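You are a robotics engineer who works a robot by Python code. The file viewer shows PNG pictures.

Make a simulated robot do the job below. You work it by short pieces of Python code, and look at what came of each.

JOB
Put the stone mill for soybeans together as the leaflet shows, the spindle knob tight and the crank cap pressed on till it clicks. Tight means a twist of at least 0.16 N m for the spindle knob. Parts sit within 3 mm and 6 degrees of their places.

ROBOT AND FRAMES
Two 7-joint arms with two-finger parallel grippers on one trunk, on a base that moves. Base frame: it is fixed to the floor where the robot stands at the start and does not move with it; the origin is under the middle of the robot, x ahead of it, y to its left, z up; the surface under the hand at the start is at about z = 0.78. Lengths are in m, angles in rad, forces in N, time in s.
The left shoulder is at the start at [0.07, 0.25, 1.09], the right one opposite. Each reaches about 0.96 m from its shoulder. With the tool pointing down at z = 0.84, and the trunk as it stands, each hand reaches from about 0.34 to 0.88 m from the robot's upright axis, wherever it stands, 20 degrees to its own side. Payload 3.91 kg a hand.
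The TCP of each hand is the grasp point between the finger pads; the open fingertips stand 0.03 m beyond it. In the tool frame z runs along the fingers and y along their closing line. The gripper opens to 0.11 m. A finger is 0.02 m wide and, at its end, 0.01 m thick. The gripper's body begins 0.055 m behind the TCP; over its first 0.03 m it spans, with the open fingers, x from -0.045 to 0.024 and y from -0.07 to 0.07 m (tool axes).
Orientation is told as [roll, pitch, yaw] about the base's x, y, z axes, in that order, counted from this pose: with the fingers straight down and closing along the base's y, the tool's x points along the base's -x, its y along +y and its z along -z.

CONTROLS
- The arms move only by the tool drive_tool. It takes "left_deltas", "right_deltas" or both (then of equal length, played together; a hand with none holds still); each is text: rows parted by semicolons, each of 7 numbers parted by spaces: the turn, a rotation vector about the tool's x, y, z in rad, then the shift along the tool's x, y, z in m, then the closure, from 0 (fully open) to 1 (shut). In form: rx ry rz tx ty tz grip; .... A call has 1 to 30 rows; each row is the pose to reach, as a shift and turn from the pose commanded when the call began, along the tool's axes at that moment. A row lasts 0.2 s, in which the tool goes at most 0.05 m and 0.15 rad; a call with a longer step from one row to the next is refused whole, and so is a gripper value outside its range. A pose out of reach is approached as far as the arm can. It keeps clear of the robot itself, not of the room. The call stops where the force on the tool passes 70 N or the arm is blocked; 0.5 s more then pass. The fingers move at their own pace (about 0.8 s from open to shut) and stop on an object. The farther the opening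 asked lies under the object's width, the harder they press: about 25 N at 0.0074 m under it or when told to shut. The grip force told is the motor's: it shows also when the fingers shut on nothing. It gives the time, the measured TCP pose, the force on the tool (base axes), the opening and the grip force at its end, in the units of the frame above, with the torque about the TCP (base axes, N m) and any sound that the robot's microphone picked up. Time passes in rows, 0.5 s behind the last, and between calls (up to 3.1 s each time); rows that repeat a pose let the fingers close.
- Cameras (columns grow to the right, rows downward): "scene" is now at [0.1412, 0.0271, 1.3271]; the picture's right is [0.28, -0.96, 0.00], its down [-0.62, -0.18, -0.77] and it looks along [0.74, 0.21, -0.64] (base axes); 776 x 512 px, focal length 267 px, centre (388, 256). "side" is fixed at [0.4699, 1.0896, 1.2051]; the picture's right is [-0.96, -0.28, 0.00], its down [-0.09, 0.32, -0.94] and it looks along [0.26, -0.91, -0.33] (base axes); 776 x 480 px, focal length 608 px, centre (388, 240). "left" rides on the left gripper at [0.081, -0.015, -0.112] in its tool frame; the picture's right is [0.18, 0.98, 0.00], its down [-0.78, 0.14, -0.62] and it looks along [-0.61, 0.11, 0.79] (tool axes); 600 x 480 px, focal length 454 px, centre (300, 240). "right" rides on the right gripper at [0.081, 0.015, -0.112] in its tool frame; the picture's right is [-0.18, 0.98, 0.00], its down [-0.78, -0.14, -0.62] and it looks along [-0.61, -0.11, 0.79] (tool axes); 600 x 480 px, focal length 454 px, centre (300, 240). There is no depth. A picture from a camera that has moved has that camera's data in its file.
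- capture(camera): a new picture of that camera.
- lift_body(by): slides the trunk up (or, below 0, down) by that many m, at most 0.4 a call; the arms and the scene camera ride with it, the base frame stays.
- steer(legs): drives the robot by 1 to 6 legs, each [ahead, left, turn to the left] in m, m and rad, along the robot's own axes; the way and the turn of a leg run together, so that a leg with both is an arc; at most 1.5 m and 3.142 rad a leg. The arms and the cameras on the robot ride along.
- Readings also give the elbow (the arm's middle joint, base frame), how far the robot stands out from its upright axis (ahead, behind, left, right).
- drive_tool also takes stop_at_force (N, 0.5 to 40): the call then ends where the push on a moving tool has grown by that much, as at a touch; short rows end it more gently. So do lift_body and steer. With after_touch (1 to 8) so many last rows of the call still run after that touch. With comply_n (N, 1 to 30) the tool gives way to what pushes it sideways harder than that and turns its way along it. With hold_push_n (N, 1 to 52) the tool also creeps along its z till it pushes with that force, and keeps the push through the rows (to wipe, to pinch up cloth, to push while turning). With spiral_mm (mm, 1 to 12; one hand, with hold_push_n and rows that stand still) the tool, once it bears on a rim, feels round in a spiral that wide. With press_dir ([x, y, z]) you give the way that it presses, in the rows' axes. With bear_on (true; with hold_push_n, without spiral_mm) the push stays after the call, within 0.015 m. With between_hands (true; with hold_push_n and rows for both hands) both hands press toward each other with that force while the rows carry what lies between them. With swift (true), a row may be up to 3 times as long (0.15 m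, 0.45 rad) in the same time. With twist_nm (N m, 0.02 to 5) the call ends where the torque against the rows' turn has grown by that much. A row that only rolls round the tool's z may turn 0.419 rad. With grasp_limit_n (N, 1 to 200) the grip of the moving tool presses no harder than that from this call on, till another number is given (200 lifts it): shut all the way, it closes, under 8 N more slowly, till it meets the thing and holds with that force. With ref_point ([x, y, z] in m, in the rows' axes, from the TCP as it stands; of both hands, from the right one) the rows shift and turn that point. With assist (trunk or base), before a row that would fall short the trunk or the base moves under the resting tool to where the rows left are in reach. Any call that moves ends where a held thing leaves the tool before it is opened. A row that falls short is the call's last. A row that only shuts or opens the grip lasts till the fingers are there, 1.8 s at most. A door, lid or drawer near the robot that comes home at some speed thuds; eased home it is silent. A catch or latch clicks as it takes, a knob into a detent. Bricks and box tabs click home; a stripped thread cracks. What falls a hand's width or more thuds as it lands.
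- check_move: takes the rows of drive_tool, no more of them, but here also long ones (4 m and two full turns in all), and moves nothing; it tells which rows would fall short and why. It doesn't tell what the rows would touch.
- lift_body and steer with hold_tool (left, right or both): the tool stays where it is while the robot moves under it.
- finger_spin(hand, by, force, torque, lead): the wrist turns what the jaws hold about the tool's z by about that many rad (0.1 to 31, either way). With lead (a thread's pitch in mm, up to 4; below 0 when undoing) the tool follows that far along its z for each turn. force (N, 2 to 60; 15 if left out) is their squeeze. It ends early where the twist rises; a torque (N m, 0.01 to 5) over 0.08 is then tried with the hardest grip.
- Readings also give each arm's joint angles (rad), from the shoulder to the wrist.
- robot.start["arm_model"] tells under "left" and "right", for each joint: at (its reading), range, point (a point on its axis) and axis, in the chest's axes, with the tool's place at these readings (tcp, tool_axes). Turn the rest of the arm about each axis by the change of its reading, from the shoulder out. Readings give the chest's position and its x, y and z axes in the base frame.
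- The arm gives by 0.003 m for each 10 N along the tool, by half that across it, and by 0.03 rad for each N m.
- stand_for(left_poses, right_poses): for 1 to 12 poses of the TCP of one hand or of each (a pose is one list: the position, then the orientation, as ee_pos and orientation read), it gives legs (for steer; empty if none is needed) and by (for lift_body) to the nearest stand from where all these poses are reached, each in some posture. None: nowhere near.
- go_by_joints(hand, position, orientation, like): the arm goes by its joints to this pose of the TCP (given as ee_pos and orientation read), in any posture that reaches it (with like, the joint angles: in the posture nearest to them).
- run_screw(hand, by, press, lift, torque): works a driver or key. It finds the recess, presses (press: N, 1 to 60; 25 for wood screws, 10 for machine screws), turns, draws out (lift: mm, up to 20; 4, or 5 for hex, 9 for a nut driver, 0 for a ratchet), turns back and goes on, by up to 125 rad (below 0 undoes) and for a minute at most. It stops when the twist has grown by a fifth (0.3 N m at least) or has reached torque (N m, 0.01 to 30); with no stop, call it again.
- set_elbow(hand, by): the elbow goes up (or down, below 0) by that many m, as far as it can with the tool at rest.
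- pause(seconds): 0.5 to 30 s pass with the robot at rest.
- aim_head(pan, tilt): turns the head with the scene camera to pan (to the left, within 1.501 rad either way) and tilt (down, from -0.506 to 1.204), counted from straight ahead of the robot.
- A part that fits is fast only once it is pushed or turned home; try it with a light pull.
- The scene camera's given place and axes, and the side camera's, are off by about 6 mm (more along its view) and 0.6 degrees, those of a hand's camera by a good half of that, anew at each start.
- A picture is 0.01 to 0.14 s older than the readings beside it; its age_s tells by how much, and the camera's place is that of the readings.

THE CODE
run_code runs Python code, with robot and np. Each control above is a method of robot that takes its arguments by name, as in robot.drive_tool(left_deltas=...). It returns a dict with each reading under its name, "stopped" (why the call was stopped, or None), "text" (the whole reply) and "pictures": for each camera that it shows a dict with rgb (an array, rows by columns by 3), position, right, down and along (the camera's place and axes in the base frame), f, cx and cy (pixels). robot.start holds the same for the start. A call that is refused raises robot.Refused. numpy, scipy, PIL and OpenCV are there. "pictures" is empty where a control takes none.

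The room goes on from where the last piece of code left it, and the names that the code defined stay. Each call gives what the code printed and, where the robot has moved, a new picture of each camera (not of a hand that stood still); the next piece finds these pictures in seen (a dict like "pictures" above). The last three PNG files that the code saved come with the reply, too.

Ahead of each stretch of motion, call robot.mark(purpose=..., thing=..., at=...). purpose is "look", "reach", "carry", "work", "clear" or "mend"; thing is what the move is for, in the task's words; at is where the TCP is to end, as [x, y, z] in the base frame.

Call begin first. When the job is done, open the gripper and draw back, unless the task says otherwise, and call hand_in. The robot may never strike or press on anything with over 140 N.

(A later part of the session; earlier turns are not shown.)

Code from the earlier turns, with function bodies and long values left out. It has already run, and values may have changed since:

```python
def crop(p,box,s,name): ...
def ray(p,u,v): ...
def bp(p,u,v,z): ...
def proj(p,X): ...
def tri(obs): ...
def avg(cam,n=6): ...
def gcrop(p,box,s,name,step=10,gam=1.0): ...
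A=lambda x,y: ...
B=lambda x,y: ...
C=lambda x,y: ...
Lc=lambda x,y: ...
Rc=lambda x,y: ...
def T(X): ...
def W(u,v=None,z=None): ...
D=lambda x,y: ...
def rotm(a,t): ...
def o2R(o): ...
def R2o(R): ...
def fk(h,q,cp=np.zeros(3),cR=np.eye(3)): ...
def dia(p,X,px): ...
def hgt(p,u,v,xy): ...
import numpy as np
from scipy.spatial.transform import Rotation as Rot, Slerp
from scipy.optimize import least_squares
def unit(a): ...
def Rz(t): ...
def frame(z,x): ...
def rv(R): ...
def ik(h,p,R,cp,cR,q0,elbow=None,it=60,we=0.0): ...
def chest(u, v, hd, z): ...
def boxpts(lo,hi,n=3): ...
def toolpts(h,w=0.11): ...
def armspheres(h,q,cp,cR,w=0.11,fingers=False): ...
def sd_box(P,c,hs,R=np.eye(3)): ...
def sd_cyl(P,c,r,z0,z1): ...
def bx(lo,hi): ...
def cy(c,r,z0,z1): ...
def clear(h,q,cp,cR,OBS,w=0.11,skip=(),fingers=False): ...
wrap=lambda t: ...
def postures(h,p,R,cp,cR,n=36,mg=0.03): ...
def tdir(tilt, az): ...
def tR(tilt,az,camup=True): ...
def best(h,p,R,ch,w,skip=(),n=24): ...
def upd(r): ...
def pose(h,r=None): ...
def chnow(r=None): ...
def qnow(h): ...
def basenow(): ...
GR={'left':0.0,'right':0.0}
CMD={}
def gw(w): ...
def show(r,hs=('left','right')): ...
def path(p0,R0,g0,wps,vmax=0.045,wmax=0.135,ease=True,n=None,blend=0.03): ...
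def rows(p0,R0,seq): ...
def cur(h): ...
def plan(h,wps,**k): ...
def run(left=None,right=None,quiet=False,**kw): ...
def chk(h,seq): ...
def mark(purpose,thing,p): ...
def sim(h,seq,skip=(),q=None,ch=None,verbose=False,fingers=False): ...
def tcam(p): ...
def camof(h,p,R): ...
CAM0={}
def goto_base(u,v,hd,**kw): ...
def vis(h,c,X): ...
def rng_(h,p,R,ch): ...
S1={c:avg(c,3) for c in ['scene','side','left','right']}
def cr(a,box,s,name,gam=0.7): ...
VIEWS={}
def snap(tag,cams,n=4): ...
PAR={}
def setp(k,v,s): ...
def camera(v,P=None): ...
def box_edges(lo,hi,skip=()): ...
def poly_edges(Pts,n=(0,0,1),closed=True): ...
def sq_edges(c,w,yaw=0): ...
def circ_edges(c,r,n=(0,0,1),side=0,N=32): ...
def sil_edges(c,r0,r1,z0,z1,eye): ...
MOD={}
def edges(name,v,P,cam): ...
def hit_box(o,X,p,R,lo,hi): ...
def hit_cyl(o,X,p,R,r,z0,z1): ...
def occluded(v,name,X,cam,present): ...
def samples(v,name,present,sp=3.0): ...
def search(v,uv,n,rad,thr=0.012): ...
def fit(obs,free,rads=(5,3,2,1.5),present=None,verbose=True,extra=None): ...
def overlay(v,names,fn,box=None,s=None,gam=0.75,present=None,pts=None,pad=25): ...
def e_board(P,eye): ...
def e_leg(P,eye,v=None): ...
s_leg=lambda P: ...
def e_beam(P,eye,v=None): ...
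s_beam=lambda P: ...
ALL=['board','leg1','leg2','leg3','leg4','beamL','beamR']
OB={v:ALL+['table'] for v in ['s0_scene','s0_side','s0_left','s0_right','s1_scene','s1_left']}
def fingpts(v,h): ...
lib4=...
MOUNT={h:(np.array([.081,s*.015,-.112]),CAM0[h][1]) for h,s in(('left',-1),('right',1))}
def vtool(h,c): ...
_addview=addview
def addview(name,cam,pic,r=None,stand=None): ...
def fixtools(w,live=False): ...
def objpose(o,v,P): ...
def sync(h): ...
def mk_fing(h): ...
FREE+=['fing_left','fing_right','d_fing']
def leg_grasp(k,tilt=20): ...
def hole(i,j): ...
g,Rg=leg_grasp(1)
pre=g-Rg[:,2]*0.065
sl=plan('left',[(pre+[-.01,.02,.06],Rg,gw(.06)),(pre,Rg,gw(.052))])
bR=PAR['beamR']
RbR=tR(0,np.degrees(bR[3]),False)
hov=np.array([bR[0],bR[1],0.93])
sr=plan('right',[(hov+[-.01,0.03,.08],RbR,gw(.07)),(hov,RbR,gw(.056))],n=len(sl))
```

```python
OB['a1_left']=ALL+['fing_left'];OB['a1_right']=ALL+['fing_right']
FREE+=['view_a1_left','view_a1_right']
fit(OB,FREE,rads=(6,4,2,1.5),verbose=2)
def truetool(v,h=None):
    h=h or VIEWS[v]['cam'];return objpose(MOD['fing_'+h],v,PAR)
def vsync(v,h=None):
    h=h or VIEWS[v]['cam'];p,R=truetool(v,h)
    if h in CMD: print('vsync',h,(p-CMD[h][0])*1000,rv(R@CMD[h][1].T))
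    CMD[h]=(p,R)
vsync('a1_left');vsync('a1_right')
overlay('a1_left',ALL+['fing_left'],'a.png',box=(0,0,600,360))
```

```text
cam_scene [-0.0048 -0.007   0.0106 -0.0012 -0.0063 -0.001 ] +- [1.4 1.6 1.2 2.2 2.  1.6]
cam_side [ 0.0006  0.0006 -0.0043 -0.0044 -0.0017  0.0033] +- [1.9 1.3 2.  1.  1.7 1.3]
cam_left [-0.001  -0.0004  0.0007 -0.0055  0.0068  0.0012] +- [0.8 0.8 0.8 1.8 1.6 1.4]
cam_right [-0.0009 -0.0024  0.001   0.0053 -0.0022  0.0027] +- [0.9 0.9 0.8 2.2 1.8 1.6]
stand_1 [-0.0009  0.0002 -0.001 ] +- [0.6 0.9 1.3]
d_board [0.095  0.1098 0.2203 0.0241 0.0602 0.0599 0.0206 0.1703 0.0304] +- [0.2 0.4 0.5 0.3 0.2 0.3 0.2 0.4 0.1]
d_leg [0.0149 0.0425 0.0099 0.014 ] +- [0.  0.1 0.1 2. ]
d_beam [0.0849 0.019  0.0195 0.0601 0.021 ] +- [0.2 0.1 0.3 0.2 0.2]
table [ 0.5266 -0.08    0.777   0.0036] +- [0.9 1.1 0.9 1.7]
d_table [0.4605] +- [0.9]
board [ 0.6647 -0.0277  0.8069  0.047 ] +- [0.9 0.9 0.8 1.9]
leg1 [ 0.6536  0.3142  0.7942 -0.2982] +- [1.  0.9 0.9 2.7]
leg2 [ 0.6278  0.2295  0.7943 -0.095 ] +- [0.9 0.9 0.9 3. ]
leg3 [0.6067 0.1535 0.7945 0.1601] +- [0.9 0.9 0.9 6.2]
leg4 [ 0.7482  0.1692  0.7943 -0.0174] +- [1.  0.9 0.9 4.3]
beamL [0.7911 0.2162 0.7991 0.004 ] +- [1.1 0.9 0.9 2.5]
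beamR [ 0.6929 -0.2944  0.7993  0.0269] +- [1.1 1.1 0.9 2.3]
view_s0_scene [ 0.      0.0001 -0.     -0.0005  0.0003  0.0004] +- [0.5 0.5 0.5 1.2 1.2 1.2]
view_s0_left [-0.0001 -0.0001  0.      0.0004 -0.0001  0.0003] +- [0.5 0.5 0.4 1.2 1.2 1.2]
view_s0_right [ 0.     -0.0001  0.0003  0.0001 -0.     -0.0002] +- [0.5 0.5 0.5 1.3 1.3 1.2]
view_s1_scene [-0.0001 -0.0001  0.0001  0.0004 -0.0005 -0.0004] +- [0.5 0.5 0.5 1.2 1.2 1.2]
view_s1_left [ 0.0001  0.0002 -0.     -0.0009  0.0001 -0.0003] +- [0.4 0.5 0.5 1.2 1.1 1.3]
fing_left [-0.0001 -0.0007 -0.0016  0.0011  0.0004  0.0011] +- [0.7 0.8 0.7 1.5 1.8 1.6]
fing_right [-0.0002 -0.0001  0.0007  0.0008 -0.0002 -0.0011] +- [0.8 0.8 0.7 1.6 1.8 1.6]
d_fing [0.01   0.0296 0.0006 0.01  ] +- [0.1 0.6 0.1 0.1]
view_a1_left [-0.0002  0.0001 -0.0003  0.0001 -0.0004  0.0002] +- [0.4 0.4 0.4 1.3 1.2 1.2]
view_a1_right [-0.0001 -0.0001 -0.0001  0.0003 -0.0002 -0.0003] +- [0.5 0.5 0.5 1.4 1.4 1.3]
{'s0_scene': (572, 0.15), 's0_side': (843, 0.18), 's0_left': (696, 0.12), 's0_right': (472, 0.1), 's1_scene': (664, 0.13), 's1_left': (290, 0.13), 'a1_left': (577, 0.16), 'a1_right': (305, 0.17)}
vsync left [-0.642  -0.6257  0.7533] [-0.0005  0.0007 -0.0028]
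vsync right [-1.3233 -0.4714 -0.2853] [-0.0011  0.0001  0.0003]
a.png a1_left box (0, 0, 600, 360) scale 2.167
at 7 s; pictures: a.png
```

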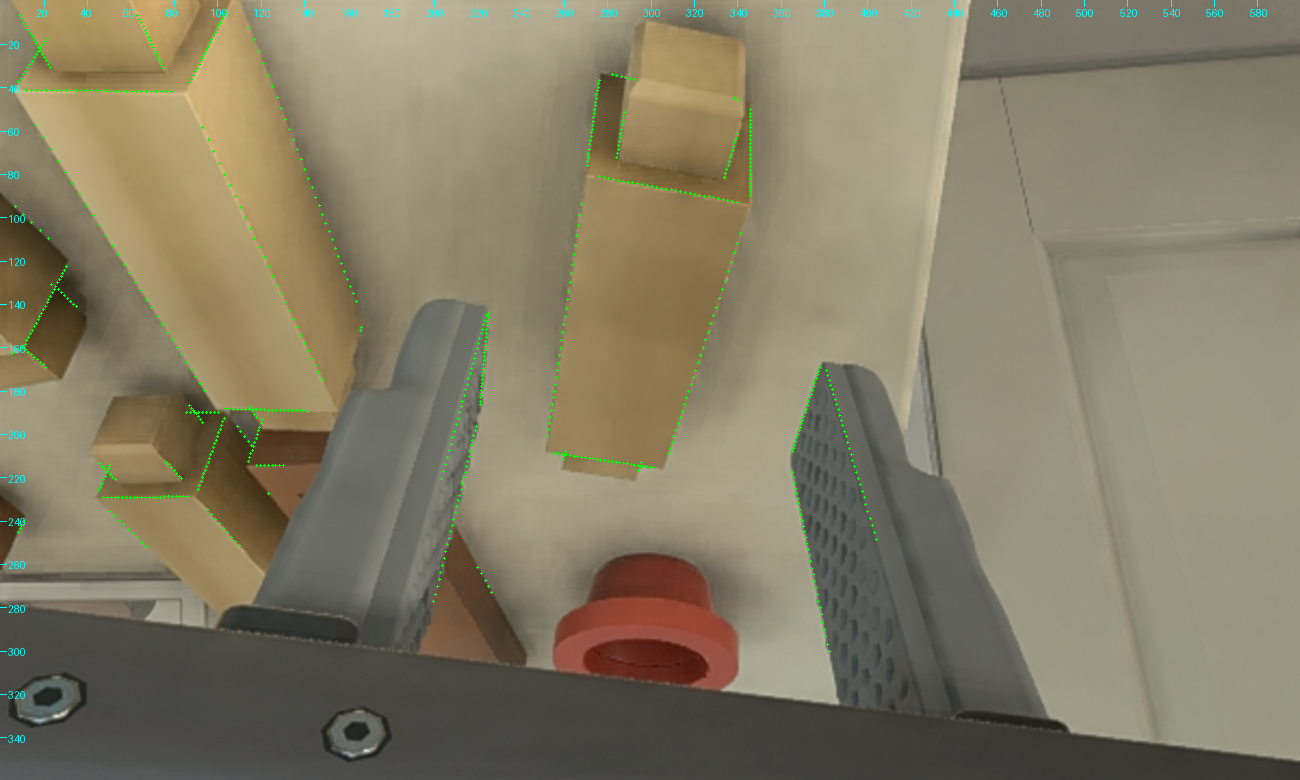

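```python
def grasp(h,g,Rg,gopen=None,gclose=1.0,vmax=0.03,**kw):
    s=plan(h,[(g,Rg,gopen)],vmax=vmax);s+=[(g,Rg,gclose)]
    return run(**{h:s},**kw)
def attach(name,h,src,edges_,solids_,dims,v=None):
    p,R=cur(h);po,Ro=objpose(MOD[src],v,PAR) if isinstance(src,str) else src
    setp(name,np.r_[R.T@(po-p)+PAR['fing_'+h][:3],0,0,0],[.002]*3+[.02]*3)
    MOD[name]=dict(pose=name,hand=h,R0=R.T@Ro,dims=dims,edges=edges_,solids=solids_)
def inhand(name):
    o=MOD[name];h=o['hand'];x=PAR[name];Rf=Rot.from_rotvec(PAR['fing_'+h][3:]).as_matrix()
    return Rf.T@(x[:3]-PAR['fing_'+h][:3]),Rf.T@o['R0']@Rot.from_rotvec(x[3:]).as_matrix()
def toolfor(name,po,Ro):
    t,Q=inhand(name);R=Ro@Q.T;return po-R@t,R
def legtarget(i,j,up=0):
    yaw=PAR['board'][3];return hole(i,j)+[0,0,.0425+up],Rz(yaw)@frame([0,1,0],[0,0,-1])
g,Rg=leg_grasp(1)
mark('reach','first leg',g)
r=grasp('left',g,Rg,gw(.046))
attach('h_leg1','left','leg1',e_leg,s_leg,['d_leg'])
ph,Rh=toolfor('h_leg1',*legtarget(1,-1,.027))
s=plan('left',[(g+[0,0,.05],Rg),(np.array([.68,.08,.95]),Rot.from_rotvec(rv(Rh@Rg.T)*.75).as_matrix()@Rg),(ph+[0,0,.03],Rh),(ph,Rh)])
sim('left',s,verbose=True);chk('left',s)
```

```text
t 9.2 stopped: None
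  left p [0.6333 0.3207 0.8122] z [ 0.333 -0.097 -0.938] x [-0.896  0.277 -0.347] F [ 0.4 -0.  -0.1] Tq [0.01 0.02 0.03] w 0.0294 ff 25.1 q [ 1.46  1.25 -1.73  2.16  1.14 -1.1   0.73]
  | left joints allow a turn about the tool's z of: [3.84, -2.269]
0 [0.6326 0.3207 0.8282] [ 1.48  1.25 -1.72  2.16  1.19 -1.12  0.7 ] 0.0 (0.0945, 'table', 'body')
1 [0.6331 0.3178 0.8535] [ 1.52  1.25 -1.69  2.17  1.26 -1.17  0.7 ] 0.0 (0.12, 'table', 'body')
2 [0.6359 0.3038 0.8695] [ 1.55  1.21 -1.66  2.14  1.36 -1.22  0.76] 0.0 (0.1337, 'table', 'body')
3 [0.6396 0.2852 0.8762] [ 1.56  1.16 -1.64  2.1   1.46 -1.24  0.85] 0.0 (0.1382, 'table', 'body')
4 [0.6432 0.2666 0.8829] [ 1.56  1.12 -1.63  2.06  1.55 -1.25  0.93] 0.0 (0.1428, 'table', 'body')
5 [0.6469 0.2481 0.8896] [ 1.56  1.08 -1.61  2.02  1.65 -1.26  1.02] 0.0 (0.1477, 'table', 'body')
6 [0.6505 0.2295 0.8963] [ 1.56  1.04 -1.59  1.98  1.73 -1.26  1.1 ] 0.0 (0.1512, 'table', 'body')
7 [0.6542 0.2109 0.903 ] [ 1.55  1.   -1.58  1.94  1.81 -1.25  1.18] 0.0 (0.1522, 'table', 'body')
8 [0.6579 0.1923 0.9096] [ 1.54  0.97 -1.56  1.91  1.89 -1.23  1.27] 0.0 (0.1533, 'table', 'body')
9 [0.6615 0.1737 0.9163] [ 1.53  0.94 -1.55  1.88  1.96 -1.2   1.35] 0.0 (0.1547, 'table', 'body')
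10 [0.6652 0.1551 0.923 ] [ 1.52  0.92 -1.53  1.85  2.02 -1.17  1.43] 0.0 (0.1565, 'table', 'body')
11 [0.6689 0.1365 0.9297] [ 1.5   0.89 -1.52  1.83  2.08 -1.12  1.52] 0.0 (0.1518, 'leaf', 'body')
12 [0.6725 0.1179 0.9364] [ 1.49  0.87 -1.51  1.81  2.13 -1.07  1.6 ] 0.0 (0.1457, 'leaf', 'body')
13 [0.6762 0.0993 0.943 ] [ 1.47  0.85 -1.5   1.8   2.18 -1.01  1.69] 0.0 (0.1411, 'leaf', 'body')
14 [0.6811 0.0781 0.9477] [ 1.45  0.82 -1.49  1.79  2.22 -0.94  1.78] 0.0 (0.1359, 'leaf', 'body')
15 [0.6903 0.0476 0.9452] [ 1.43  0.77 -1.49  1.77  2.24 -0.85  1.87] 0.0 (0.1247, 'leaf', 'body')
16 [0.7011 0.0139 0.9402] [ 1.4   0.7  -1.5   1.74  2.25 -0.75  1.96] 0.0 (0.1105, 'leaf', 'body')
17 [ 0.7119 -0.0199  0.9352] [ 1.38  0.64 -1.51  1.7   2.27 -0.65  2.04] 0.0 (0.0973, 'leaf', 'body')
18 [ 0.722  -0.0516  0.9278] [ 1.36  0.57 -1.52  1.66  2.28 -0.55  2.12] 0.0 (0.0845, 'leaf', 'body')
19 [ 0.7265 -0.0656  0.9131] [ 1.33  0.54 -1.52  1.64  2.28 -0.5   2.13] 0.0 (0.0733, 'leaf', 'body')
20 [ 0.7265 -0.0656  0.8984] [ 1.3   0.54 -1.52  1.63  2.28 -0.5   2.1 ] 0.0 (0.0659, 'leaf', 'body')
sim left rows 21 worst (0.0659, 'leaf', 'body', 20) ikerr 0.0000 q [ 1.3   0.54 -1.52  1.63  2.28 -0.5   2.1 ]
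check left : every row is in reach
at 9 s; pictures: scene, left, side
```

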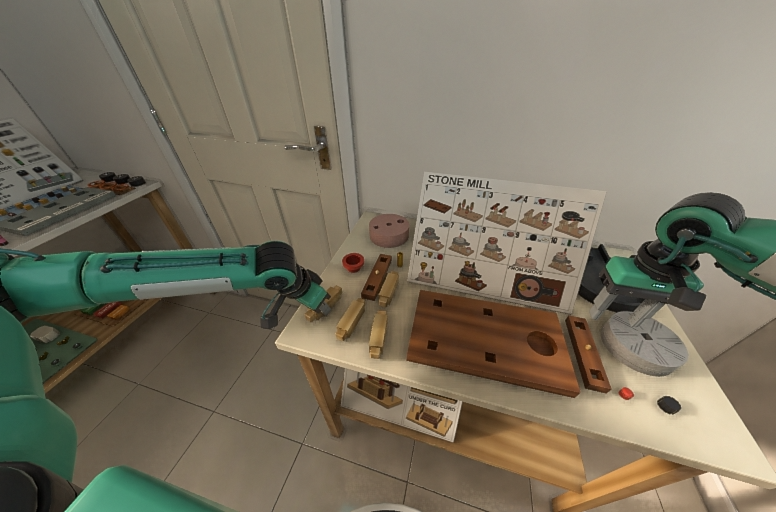

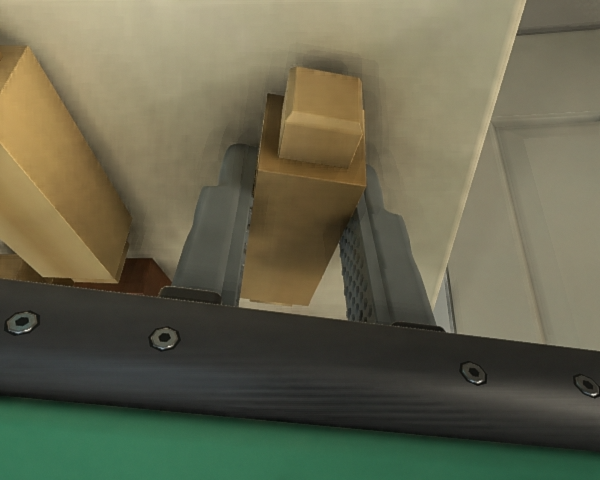

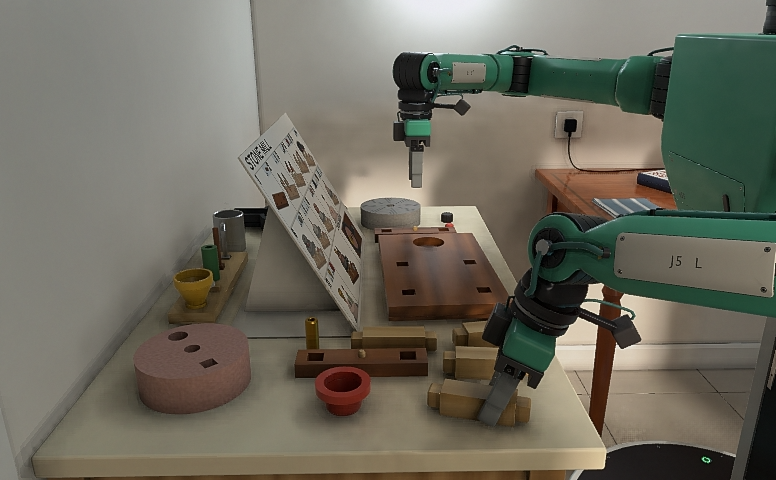

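```python
mark('carry','first leg',ph)
r=run(left=s)
snap('b1',['left','scene','side'])
overlay('b1_left',['board','h_leg1'],'a.png',box=(0,0,600,360))
overlay('b1_scene',['board','h_leg1'],'b.png')
overlay('b1_side',['board','h_leg1'],'c.png')
```

```text
t 13.9 stopped: None
  left p [ 0.7261 -0.0648  0.8993] z [ 0.05  -0.94  -0.338] x [ 0.008 -0.338  0.941] F [-0.4 -0.7 -0.4] Tq [-0.01  0.    0.  ] w 0.0293 ff 24.7 q [ 1.3   0.54 -1.51  1.65  2.25 -0.48  2.12]
  | left joints allow a turn about the tool's z of: [5.236, -1.222]
a.png b1_left box (0, 0, 600, 360) scale 2.167
b.png b1_scene box (380, 248, 603, 420) scale 5.814
c.png b1_side box (354, 223, 538, 345) scale 7.065
at 14 s; pictures: scene, left, side, a.png, b.png, c.png
```

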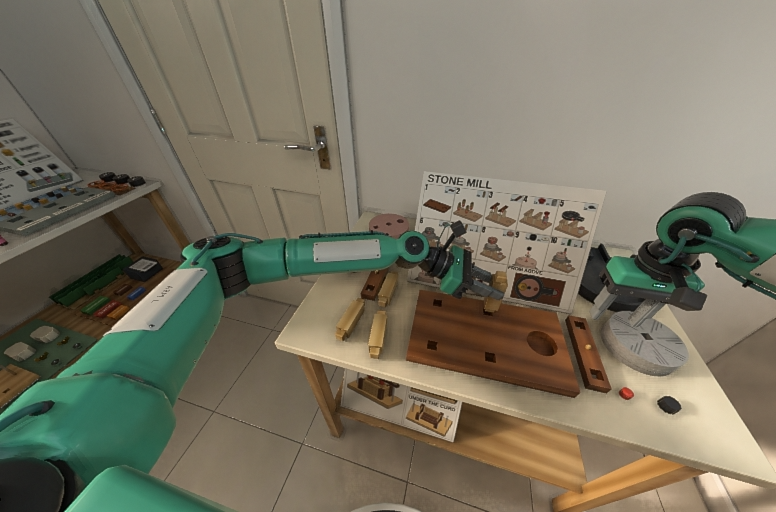

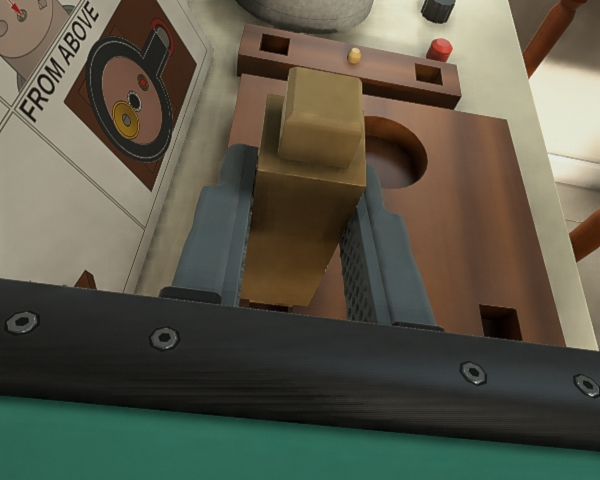

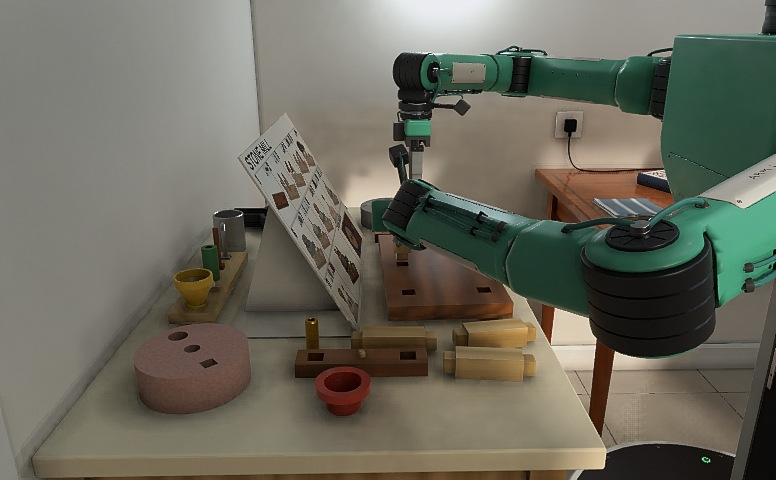

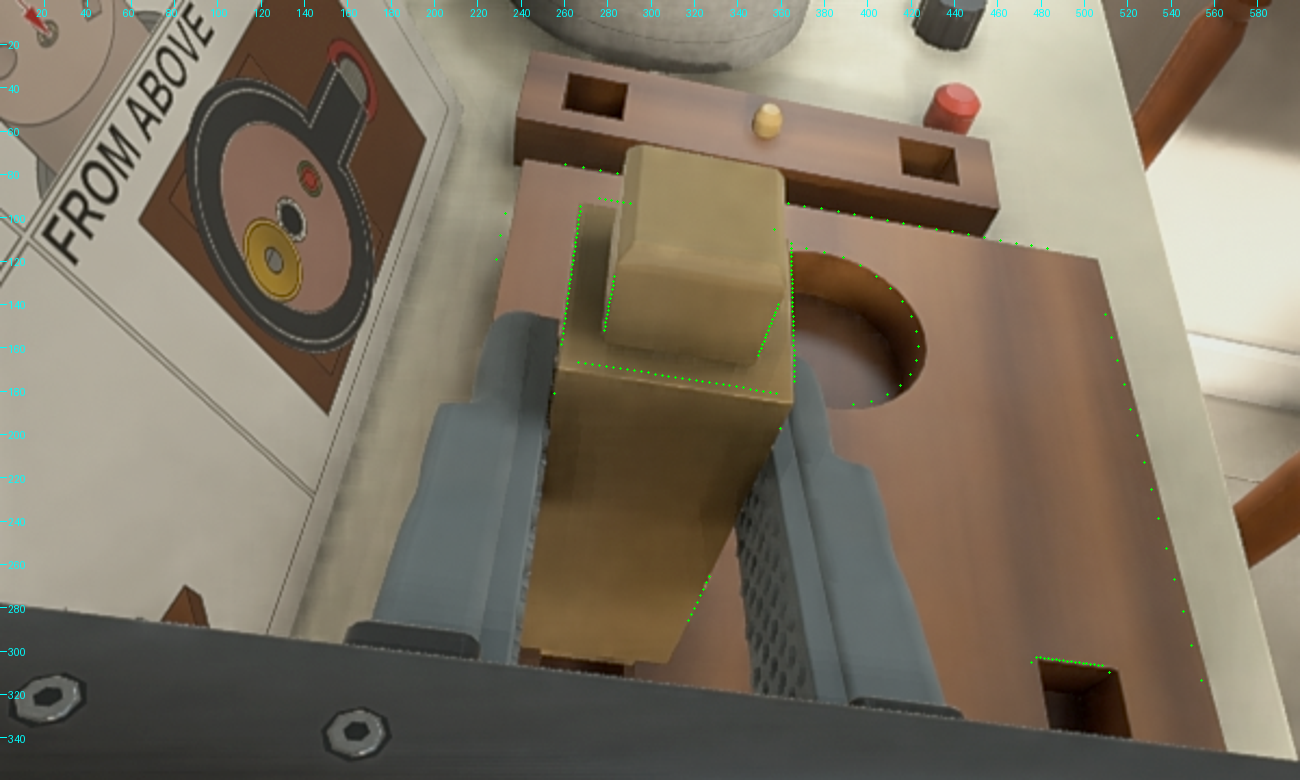

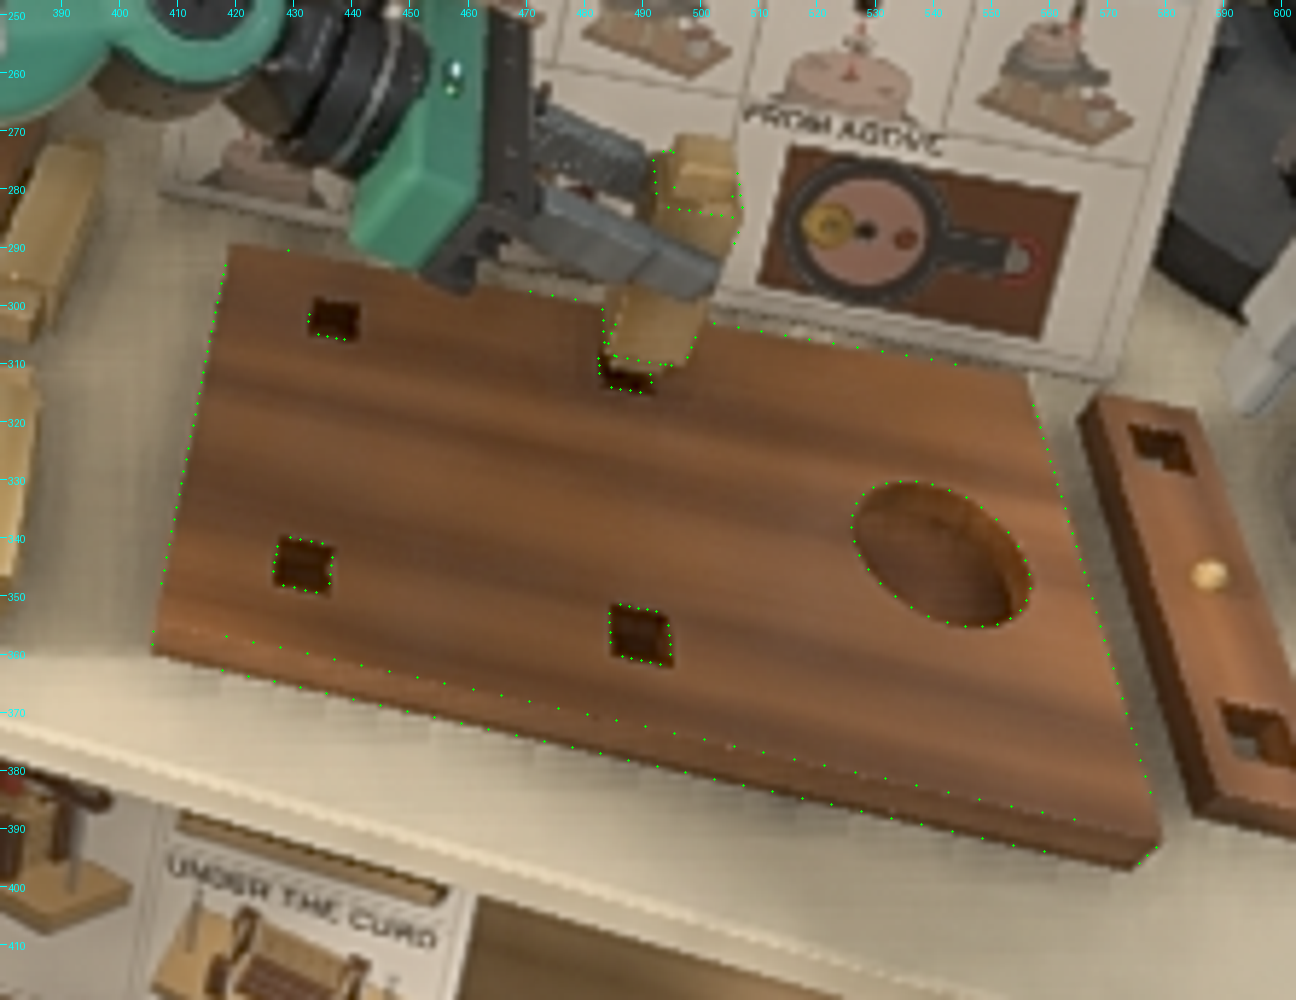

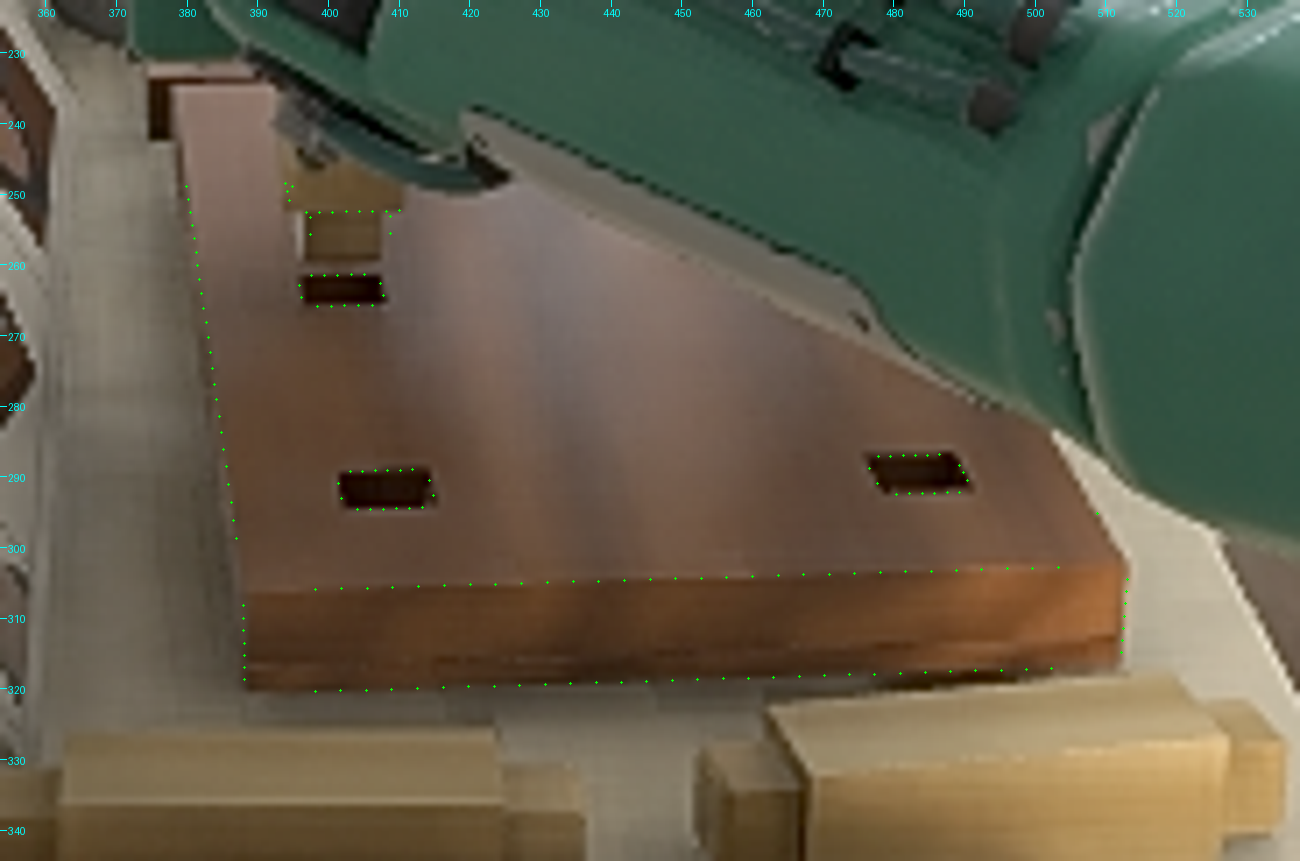

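```python
import inspect
src=open('lib3.py').read()
a=src.index('def occluded');b=src.index('def samples')
new=src[a:b].replace("m=0.002 if w['cam']==h else 0.005","m=0.0007 if w['cam']==h else 0.005\n        p,R=objpose(MOD['fing_'+h],v,PAR)").replace("[.025+m,.06+m,-.056+m]","[.024+m,.06+m,-.0585+m]").replace("y=sorted([s*(wd/2-m),s*(wd/2+.011+m)]);occ|=hit_box(o,X,p,R,[-.011-m,y[0],-.06],[.011+m,y[1],.03+m])","y=sorted([s*(wd/2+.0006-m),s*(wd/2+.011+m)]);occ|=hit_box(o,X,p,R,[-.01-m,y[0],-.06],[.01+m,y[1],.03+m])").replace("y=sorted([s*(wd/2-m),s*(wd/2+.016+m)]);occ|=hit_box(o,X,p,R,[-.012-m,y[0],-.06],[.012+m,y[1],.005+m])","y=sorted([s*(wd/2+.003),s*(wd/2+.016+m)]);occ|=hit_box(o,X,p,R,[-.012-m,y[0],-.06],[.012+m,y[1],.007+m])")
exec(new);open('lib5.py','w').write(new)
OB['b1_left']=['board','beamR','h_leg1'];OB['b1_side']=['board','h_leg1'];OB['b1_scene']=['board','h_leg1']
FREE+=['view_b1_left','view_b1_scene','h_leg1']
fit(OB,FREE,rads=(5,3,1.5),verbose=2)
vsync('b1_left')
po,Ro=objpose(MOD['h_leg1'],'b1_left',PAR);pt,Rt=legtarget(1,-1)
print('leg',po,'tip-hole',(po+Ro[:,0]*.0575-hole(1,-1))*1000,'rot',np.degrees(rv(Ro@Rt.T)))
overlay('b1_left',OB['b1_left'],'a.png',box=(0,0,600,360));overlay('b1_side',['board','h_leg1'],'c.png',box=(370,225,440,275))
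```

```text
cam_scene [-0.0052 -0.0068  0.0109 -0.0016 -0.0061 -0.0007] +- [1.2 1.4 1.  2.1 1.7 1.4]
cam_side [ 0.0006  0.0005 -0.0034 -0.0047 -0.0009  0.0034] +- [1.6 1.  1.6 0.9 1.5 1.2]
cam_left [-0.0012 -0.001   0.0009 -0.0056  0.0061  0.0018] +- [0.6 0.5 0.6 1.4 1.2 1.2]
cam_right [-0.0007 -0.0028  0.001   0.0065 -0.0026  0.003 ] +- [0.8 0.8 0.8 2.1 1.7 1.5]
stand_1 [-0.0008  0.0003 -0.001 ] +- [0.6 0.8 1.2]
d_board [0.0948 0.1097 0.2201 0.0242 0.0601 0.0599 0.0207 0.1702 0.0304] +- [0.2 0.3 0.4 0.3 0.2 0.2 0.2 0.3 0.1]
d_leg [0.0149 0.0425 0.0099 0.014 ] +- [0.  0.1 0.1 2. ]
d_beam [0.0848 0.019  0.0194 0.06   0.0209] +- [0.2 0.1 0.2 0.1 0.1]
table [ 0.526  -0.0795  0.7771  0.0032] +- [0.7 1.  0.7 1.5]
d_table [0.4599] +- [0.7]
board [ 0.6639 -0.0274  0.8069  0.0462] +- [0.6 0.8 0.6 1.6]
leg1 [ 0.6532  0.314   0.7943 -0.2988] +- [0.7 0.8 0.6 2.5]
leg2 [ 0.6273  0.2296  0.7943 -0.0966] +- [0.7 0.7 0.6 2.6]
leg3 [0.6061 0.1537 0.7946 0.1593] +- [0.6 0.7 0.7 6.1]
leg4 [ 0.7475  0.1692  0.7943 -0.0182] +- [0.7 0.8 0.7 3.9]
beamL [0.7904 0.216  0.7991 0.0032] +- [0.7 0.8 0.6 2.2]
beamR [ 0.6921 -0.2939  0.7989  0.0266] +- [0.8 0.9 0.7 2.1]
view_s0_scene [ 0.0001  0.0001 -0.0001 -0.0006  0.0004  0.0006] +- [0.5 0.5 0.5 1.1 1.1 1.2]
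view_s0_left [-0.0001 -0.0001  0.      0.0004  0.0003  0.0005] +- [0.5 0.5 0.4 1.2 1.2 1.2]
view_s0_right [ 0.     -0.0001  0.0004 -0.     -0.     -0.0002] +- [0.5 0.5 0.4 1.3 1.3 1.2]
view_s1_scene [-0.     -0.0001  0.0002  0.0003 -0.0002 -0.0001] +- [0.5 0.5 0.4 1.1 1.  1.1]
view_s1_left [ 0.0001  0.0002  0.0001 -0.0009  0.0001 -0.0002] +- [0.4 0.5 0.5 1.2 1.1 1.2]
fing_left [ 0.0002 -0.0011 -0.0013  0.001   0.0003  0.0017] +- [0.5 0.5 0.6 1.4 1.8 1.5]
fing_right [ 0.0003  0.0001  0.0008  0.0007 -0.0001 -0.0012] +- [0.7 0.7 0.7 1.6 1.8 1.6]
d_fing [0.01   0.0298 0.0006 0.01  ] +- [0.1 0.6 0.1 0.1]
view_a1_left [-0.0001  0.0002 -0.0005 -0.0006 -0.0005  0.0003] +- [0.4 0.4 0.4 1.2 1.1 1.2]
view_a1_right [-0.     -0.0002 -0.0002  0.0007 -0.     -0.0003] +- [0.4 0.4 0.4 1.4 1.4 1.3]
view_b1_left [-0.0004  0.0001  0.      0.0003 -0.001   0.    ] +- [0.4 0.4 0.4 1.2 1.3 1.2]
view_b1_scene [-0.0001 -0.0001  0.      0.0003 -0.0004 -0.0005] +- [0.5 0.5 0.5 1.1 1.1 1.3]
h_leg1 [-0.0146 -0.0015  0.023   0.0024 -0.0038 -0.0072] +- [0.5 0.5 0.7 4.8 2.4 2.7]
{'s0_scene': (573, 0.15), 's0_side': (843, 0.17), 's0_left': (708, 0.13), 's0_right': (487, 0.11), 's1_scene': (665, 0.13), 's1_left': (299, 0.12), 'a1_left': (638, 0.16), 'a1_right': (308, 0.19), 'b1_left': (398, 0.21), 'b1_side': (128, 0.15), 'b1_scene': (220, 0.1)}
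vsync left [-0.7409 -0.653  -0.6884] [-0.0029 -0.0084  0.0004]
leg [ 0.7272 -0.084   0.8756] tip-hole [ 1.5116  0.6359 11.2335] rot [ 0.0649 -0.8537 -0.0526]
a.png b1_left box (0, 0, 600, 360) scale 2.167
c.png b1_side box (370, 225, 440, 275) scale 8.000
at 14 s; pictures: a.png, c.png
```

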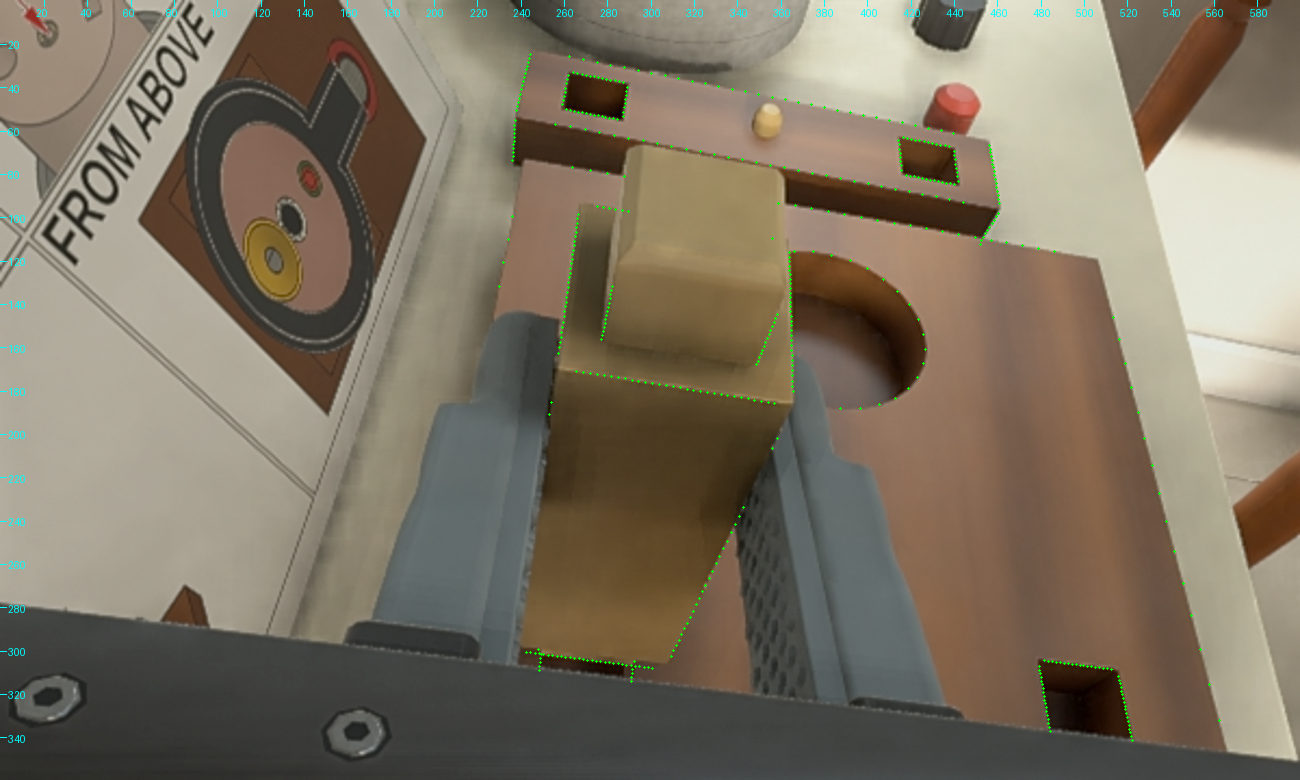

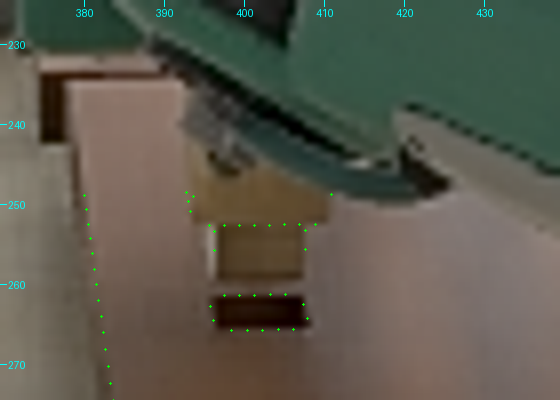

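```python
def seat(h,name,po,Ro,lead,over=0.004,F=15,step=0.005,**kw):
    p,R=toolfor(name,po,Ro);s=[(p+[0,0,lead],R,GR[h])]
    zs=np.linspace(lead,-over,int(np.ceil((lead+over)/step))+1)[1:]
    s+=[(p+[0,0,z],R,GR[h]) for z in zs]
    r=run(**{h:s},stop_at_force=F,**kw);sync(h);print('  off seat mm',(CMD[h][0]-p)*1000,'deg',np.degrees(rv(CMD[h][1]@R.T)));return r
pt,Rt=legtarget(1,-1);mark('work','first leg',toolfor('h_leg1',pt,Rt)[0])
r=seat('left','h_leg1',pt,Rt,.020,over=.006)
```

```text
t 15.5 stopped: stopped in row 5 (left hand): the force on the tool changed by as much as was asked; the commanded pose now lies on the row's line, as far along as the tool got
  left p [ 0.7264 -0.0663  0.887 ] z [ 0.046 -0.94  -0.339] x [ 0.018 -0.338  0.941] F [ 0.6 -0.4  0.9] Tq [ 0.02 -0.05 -0.01] w 0.0293 ff 25.3 q [ 1.27  0.54 -1.5   1.64  2.25 -0.49  2.11]
  | left joints allow a turn about the tool's z of: [5.236, -1.222]
  | stopped in row 5 (left hand): the force on the tool changed by as much as was asked; the commanded pose now lies on the row's line, as far along as the tool got
  off seat mm [ 1.0768  0.186  15.1731] deg [-0.0034 -0.0548  0.0262]
at 15 s; pictures: scene, left, side
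```

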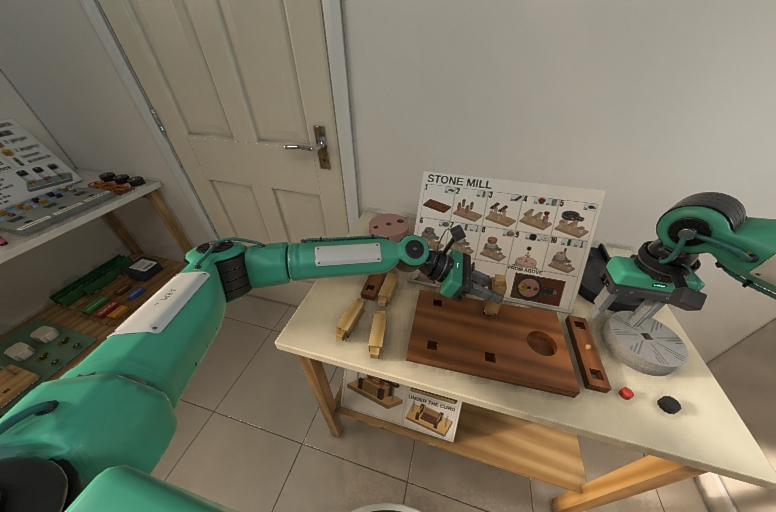

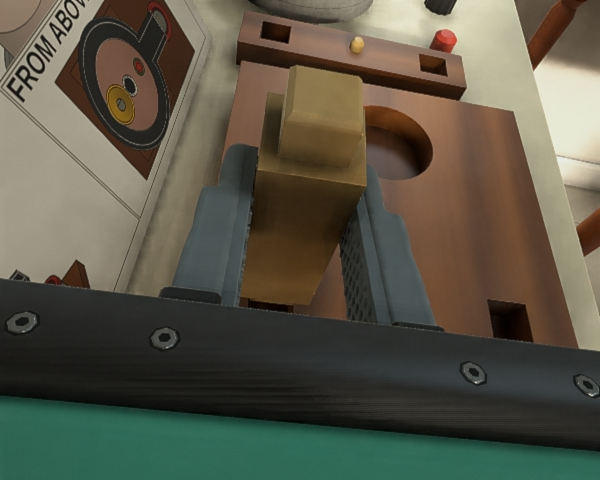

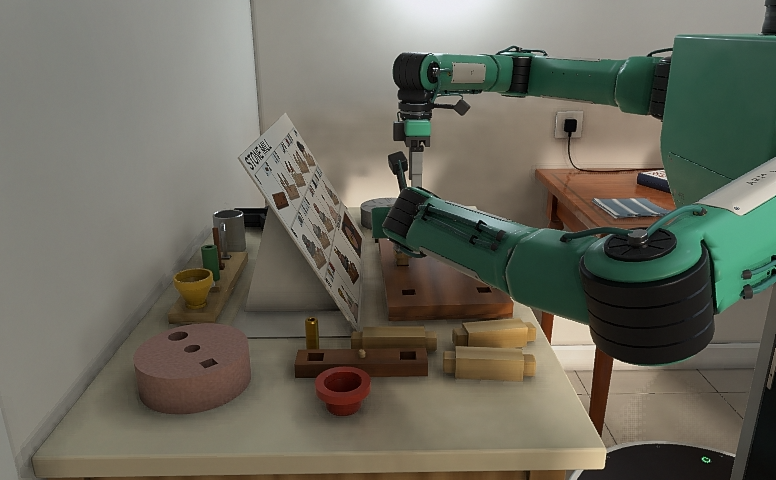

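```python
snap('c1',['left','scene','side'],6)
setp('h_leg1b',PAR['h_leg1'],[.002]*3+[.03]*3);MOD['h_leg1b']=dict(MOD['h_leg1'],pose='h_leg1b')
ob={'c1_left':['board','beamR','h_leg1b'],'c1_side':['h_leg1b'],'c1_scene':['board','h_leg1b']}
fit(ob,['view_c1_left','view_c1_scene','h_leg1b'],rads=(3,2,1.5),present=['board','beamR','h_leg1b'],verbose=2)
vsync('c1_left')
po,Ro=objpose(MOD['h_leg1b'],'c1_left',PAR);pt,Rt=legtarget(1,-1)
print('leg',po,'tip-hole',(po+Ro[:,0]*.0575-hole(1,-1))*1000,'rot',np.degrees(rv(Ro@Rt.T)))
overlay('c1_left',ob['c1_left'],'a.png',box=(200,50,400,330));gcrop(VIEWS['c1_side']['rgb'],(385,240,425,275),24,'b.png',5,0.6);gcrop(VIEWS['c1_scene']['rgb'],(470,290,515,325),24,'c.png',5,0.6)
```

```text
view_c1_left [-0.0001 -0.0002 -0.0001  0.0009 -0.0009  0.    ] +- [0.3 0.2 0.2 0.8 0.9 0.7]
view_c1_scene [-0.0001 -0.0001  0.      0.0002 -0.0005 -0.0006] +- [0.4 0.4 0.5 0.8 0.8 1.2]
h_leg1b [-0.0139 -0.0015  0.0228  0.0035  0.0045 -0.0037] +- [0.2 0.1 0.2 4.8 1.9 2.7]
{'c1_left': (430, 0.24), 'c1_side': (6, 0.36), 'c1_scene': (207, 0.1)}
vsync left [-0.5873 -0.4368  0.2557] [-0.001  -0.0028 -0.    ]
leg [ 0.7271 -0.0849  0.8656] tip-hole [ 0.5568 -0.8672  1.1893] rot [-0.5501 -0.0373 -0.0384]
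a.png c1_left box (200, 50, 400, 330) scale 3.571
at 15 s; pictures: a.png, b.png, c.png
```

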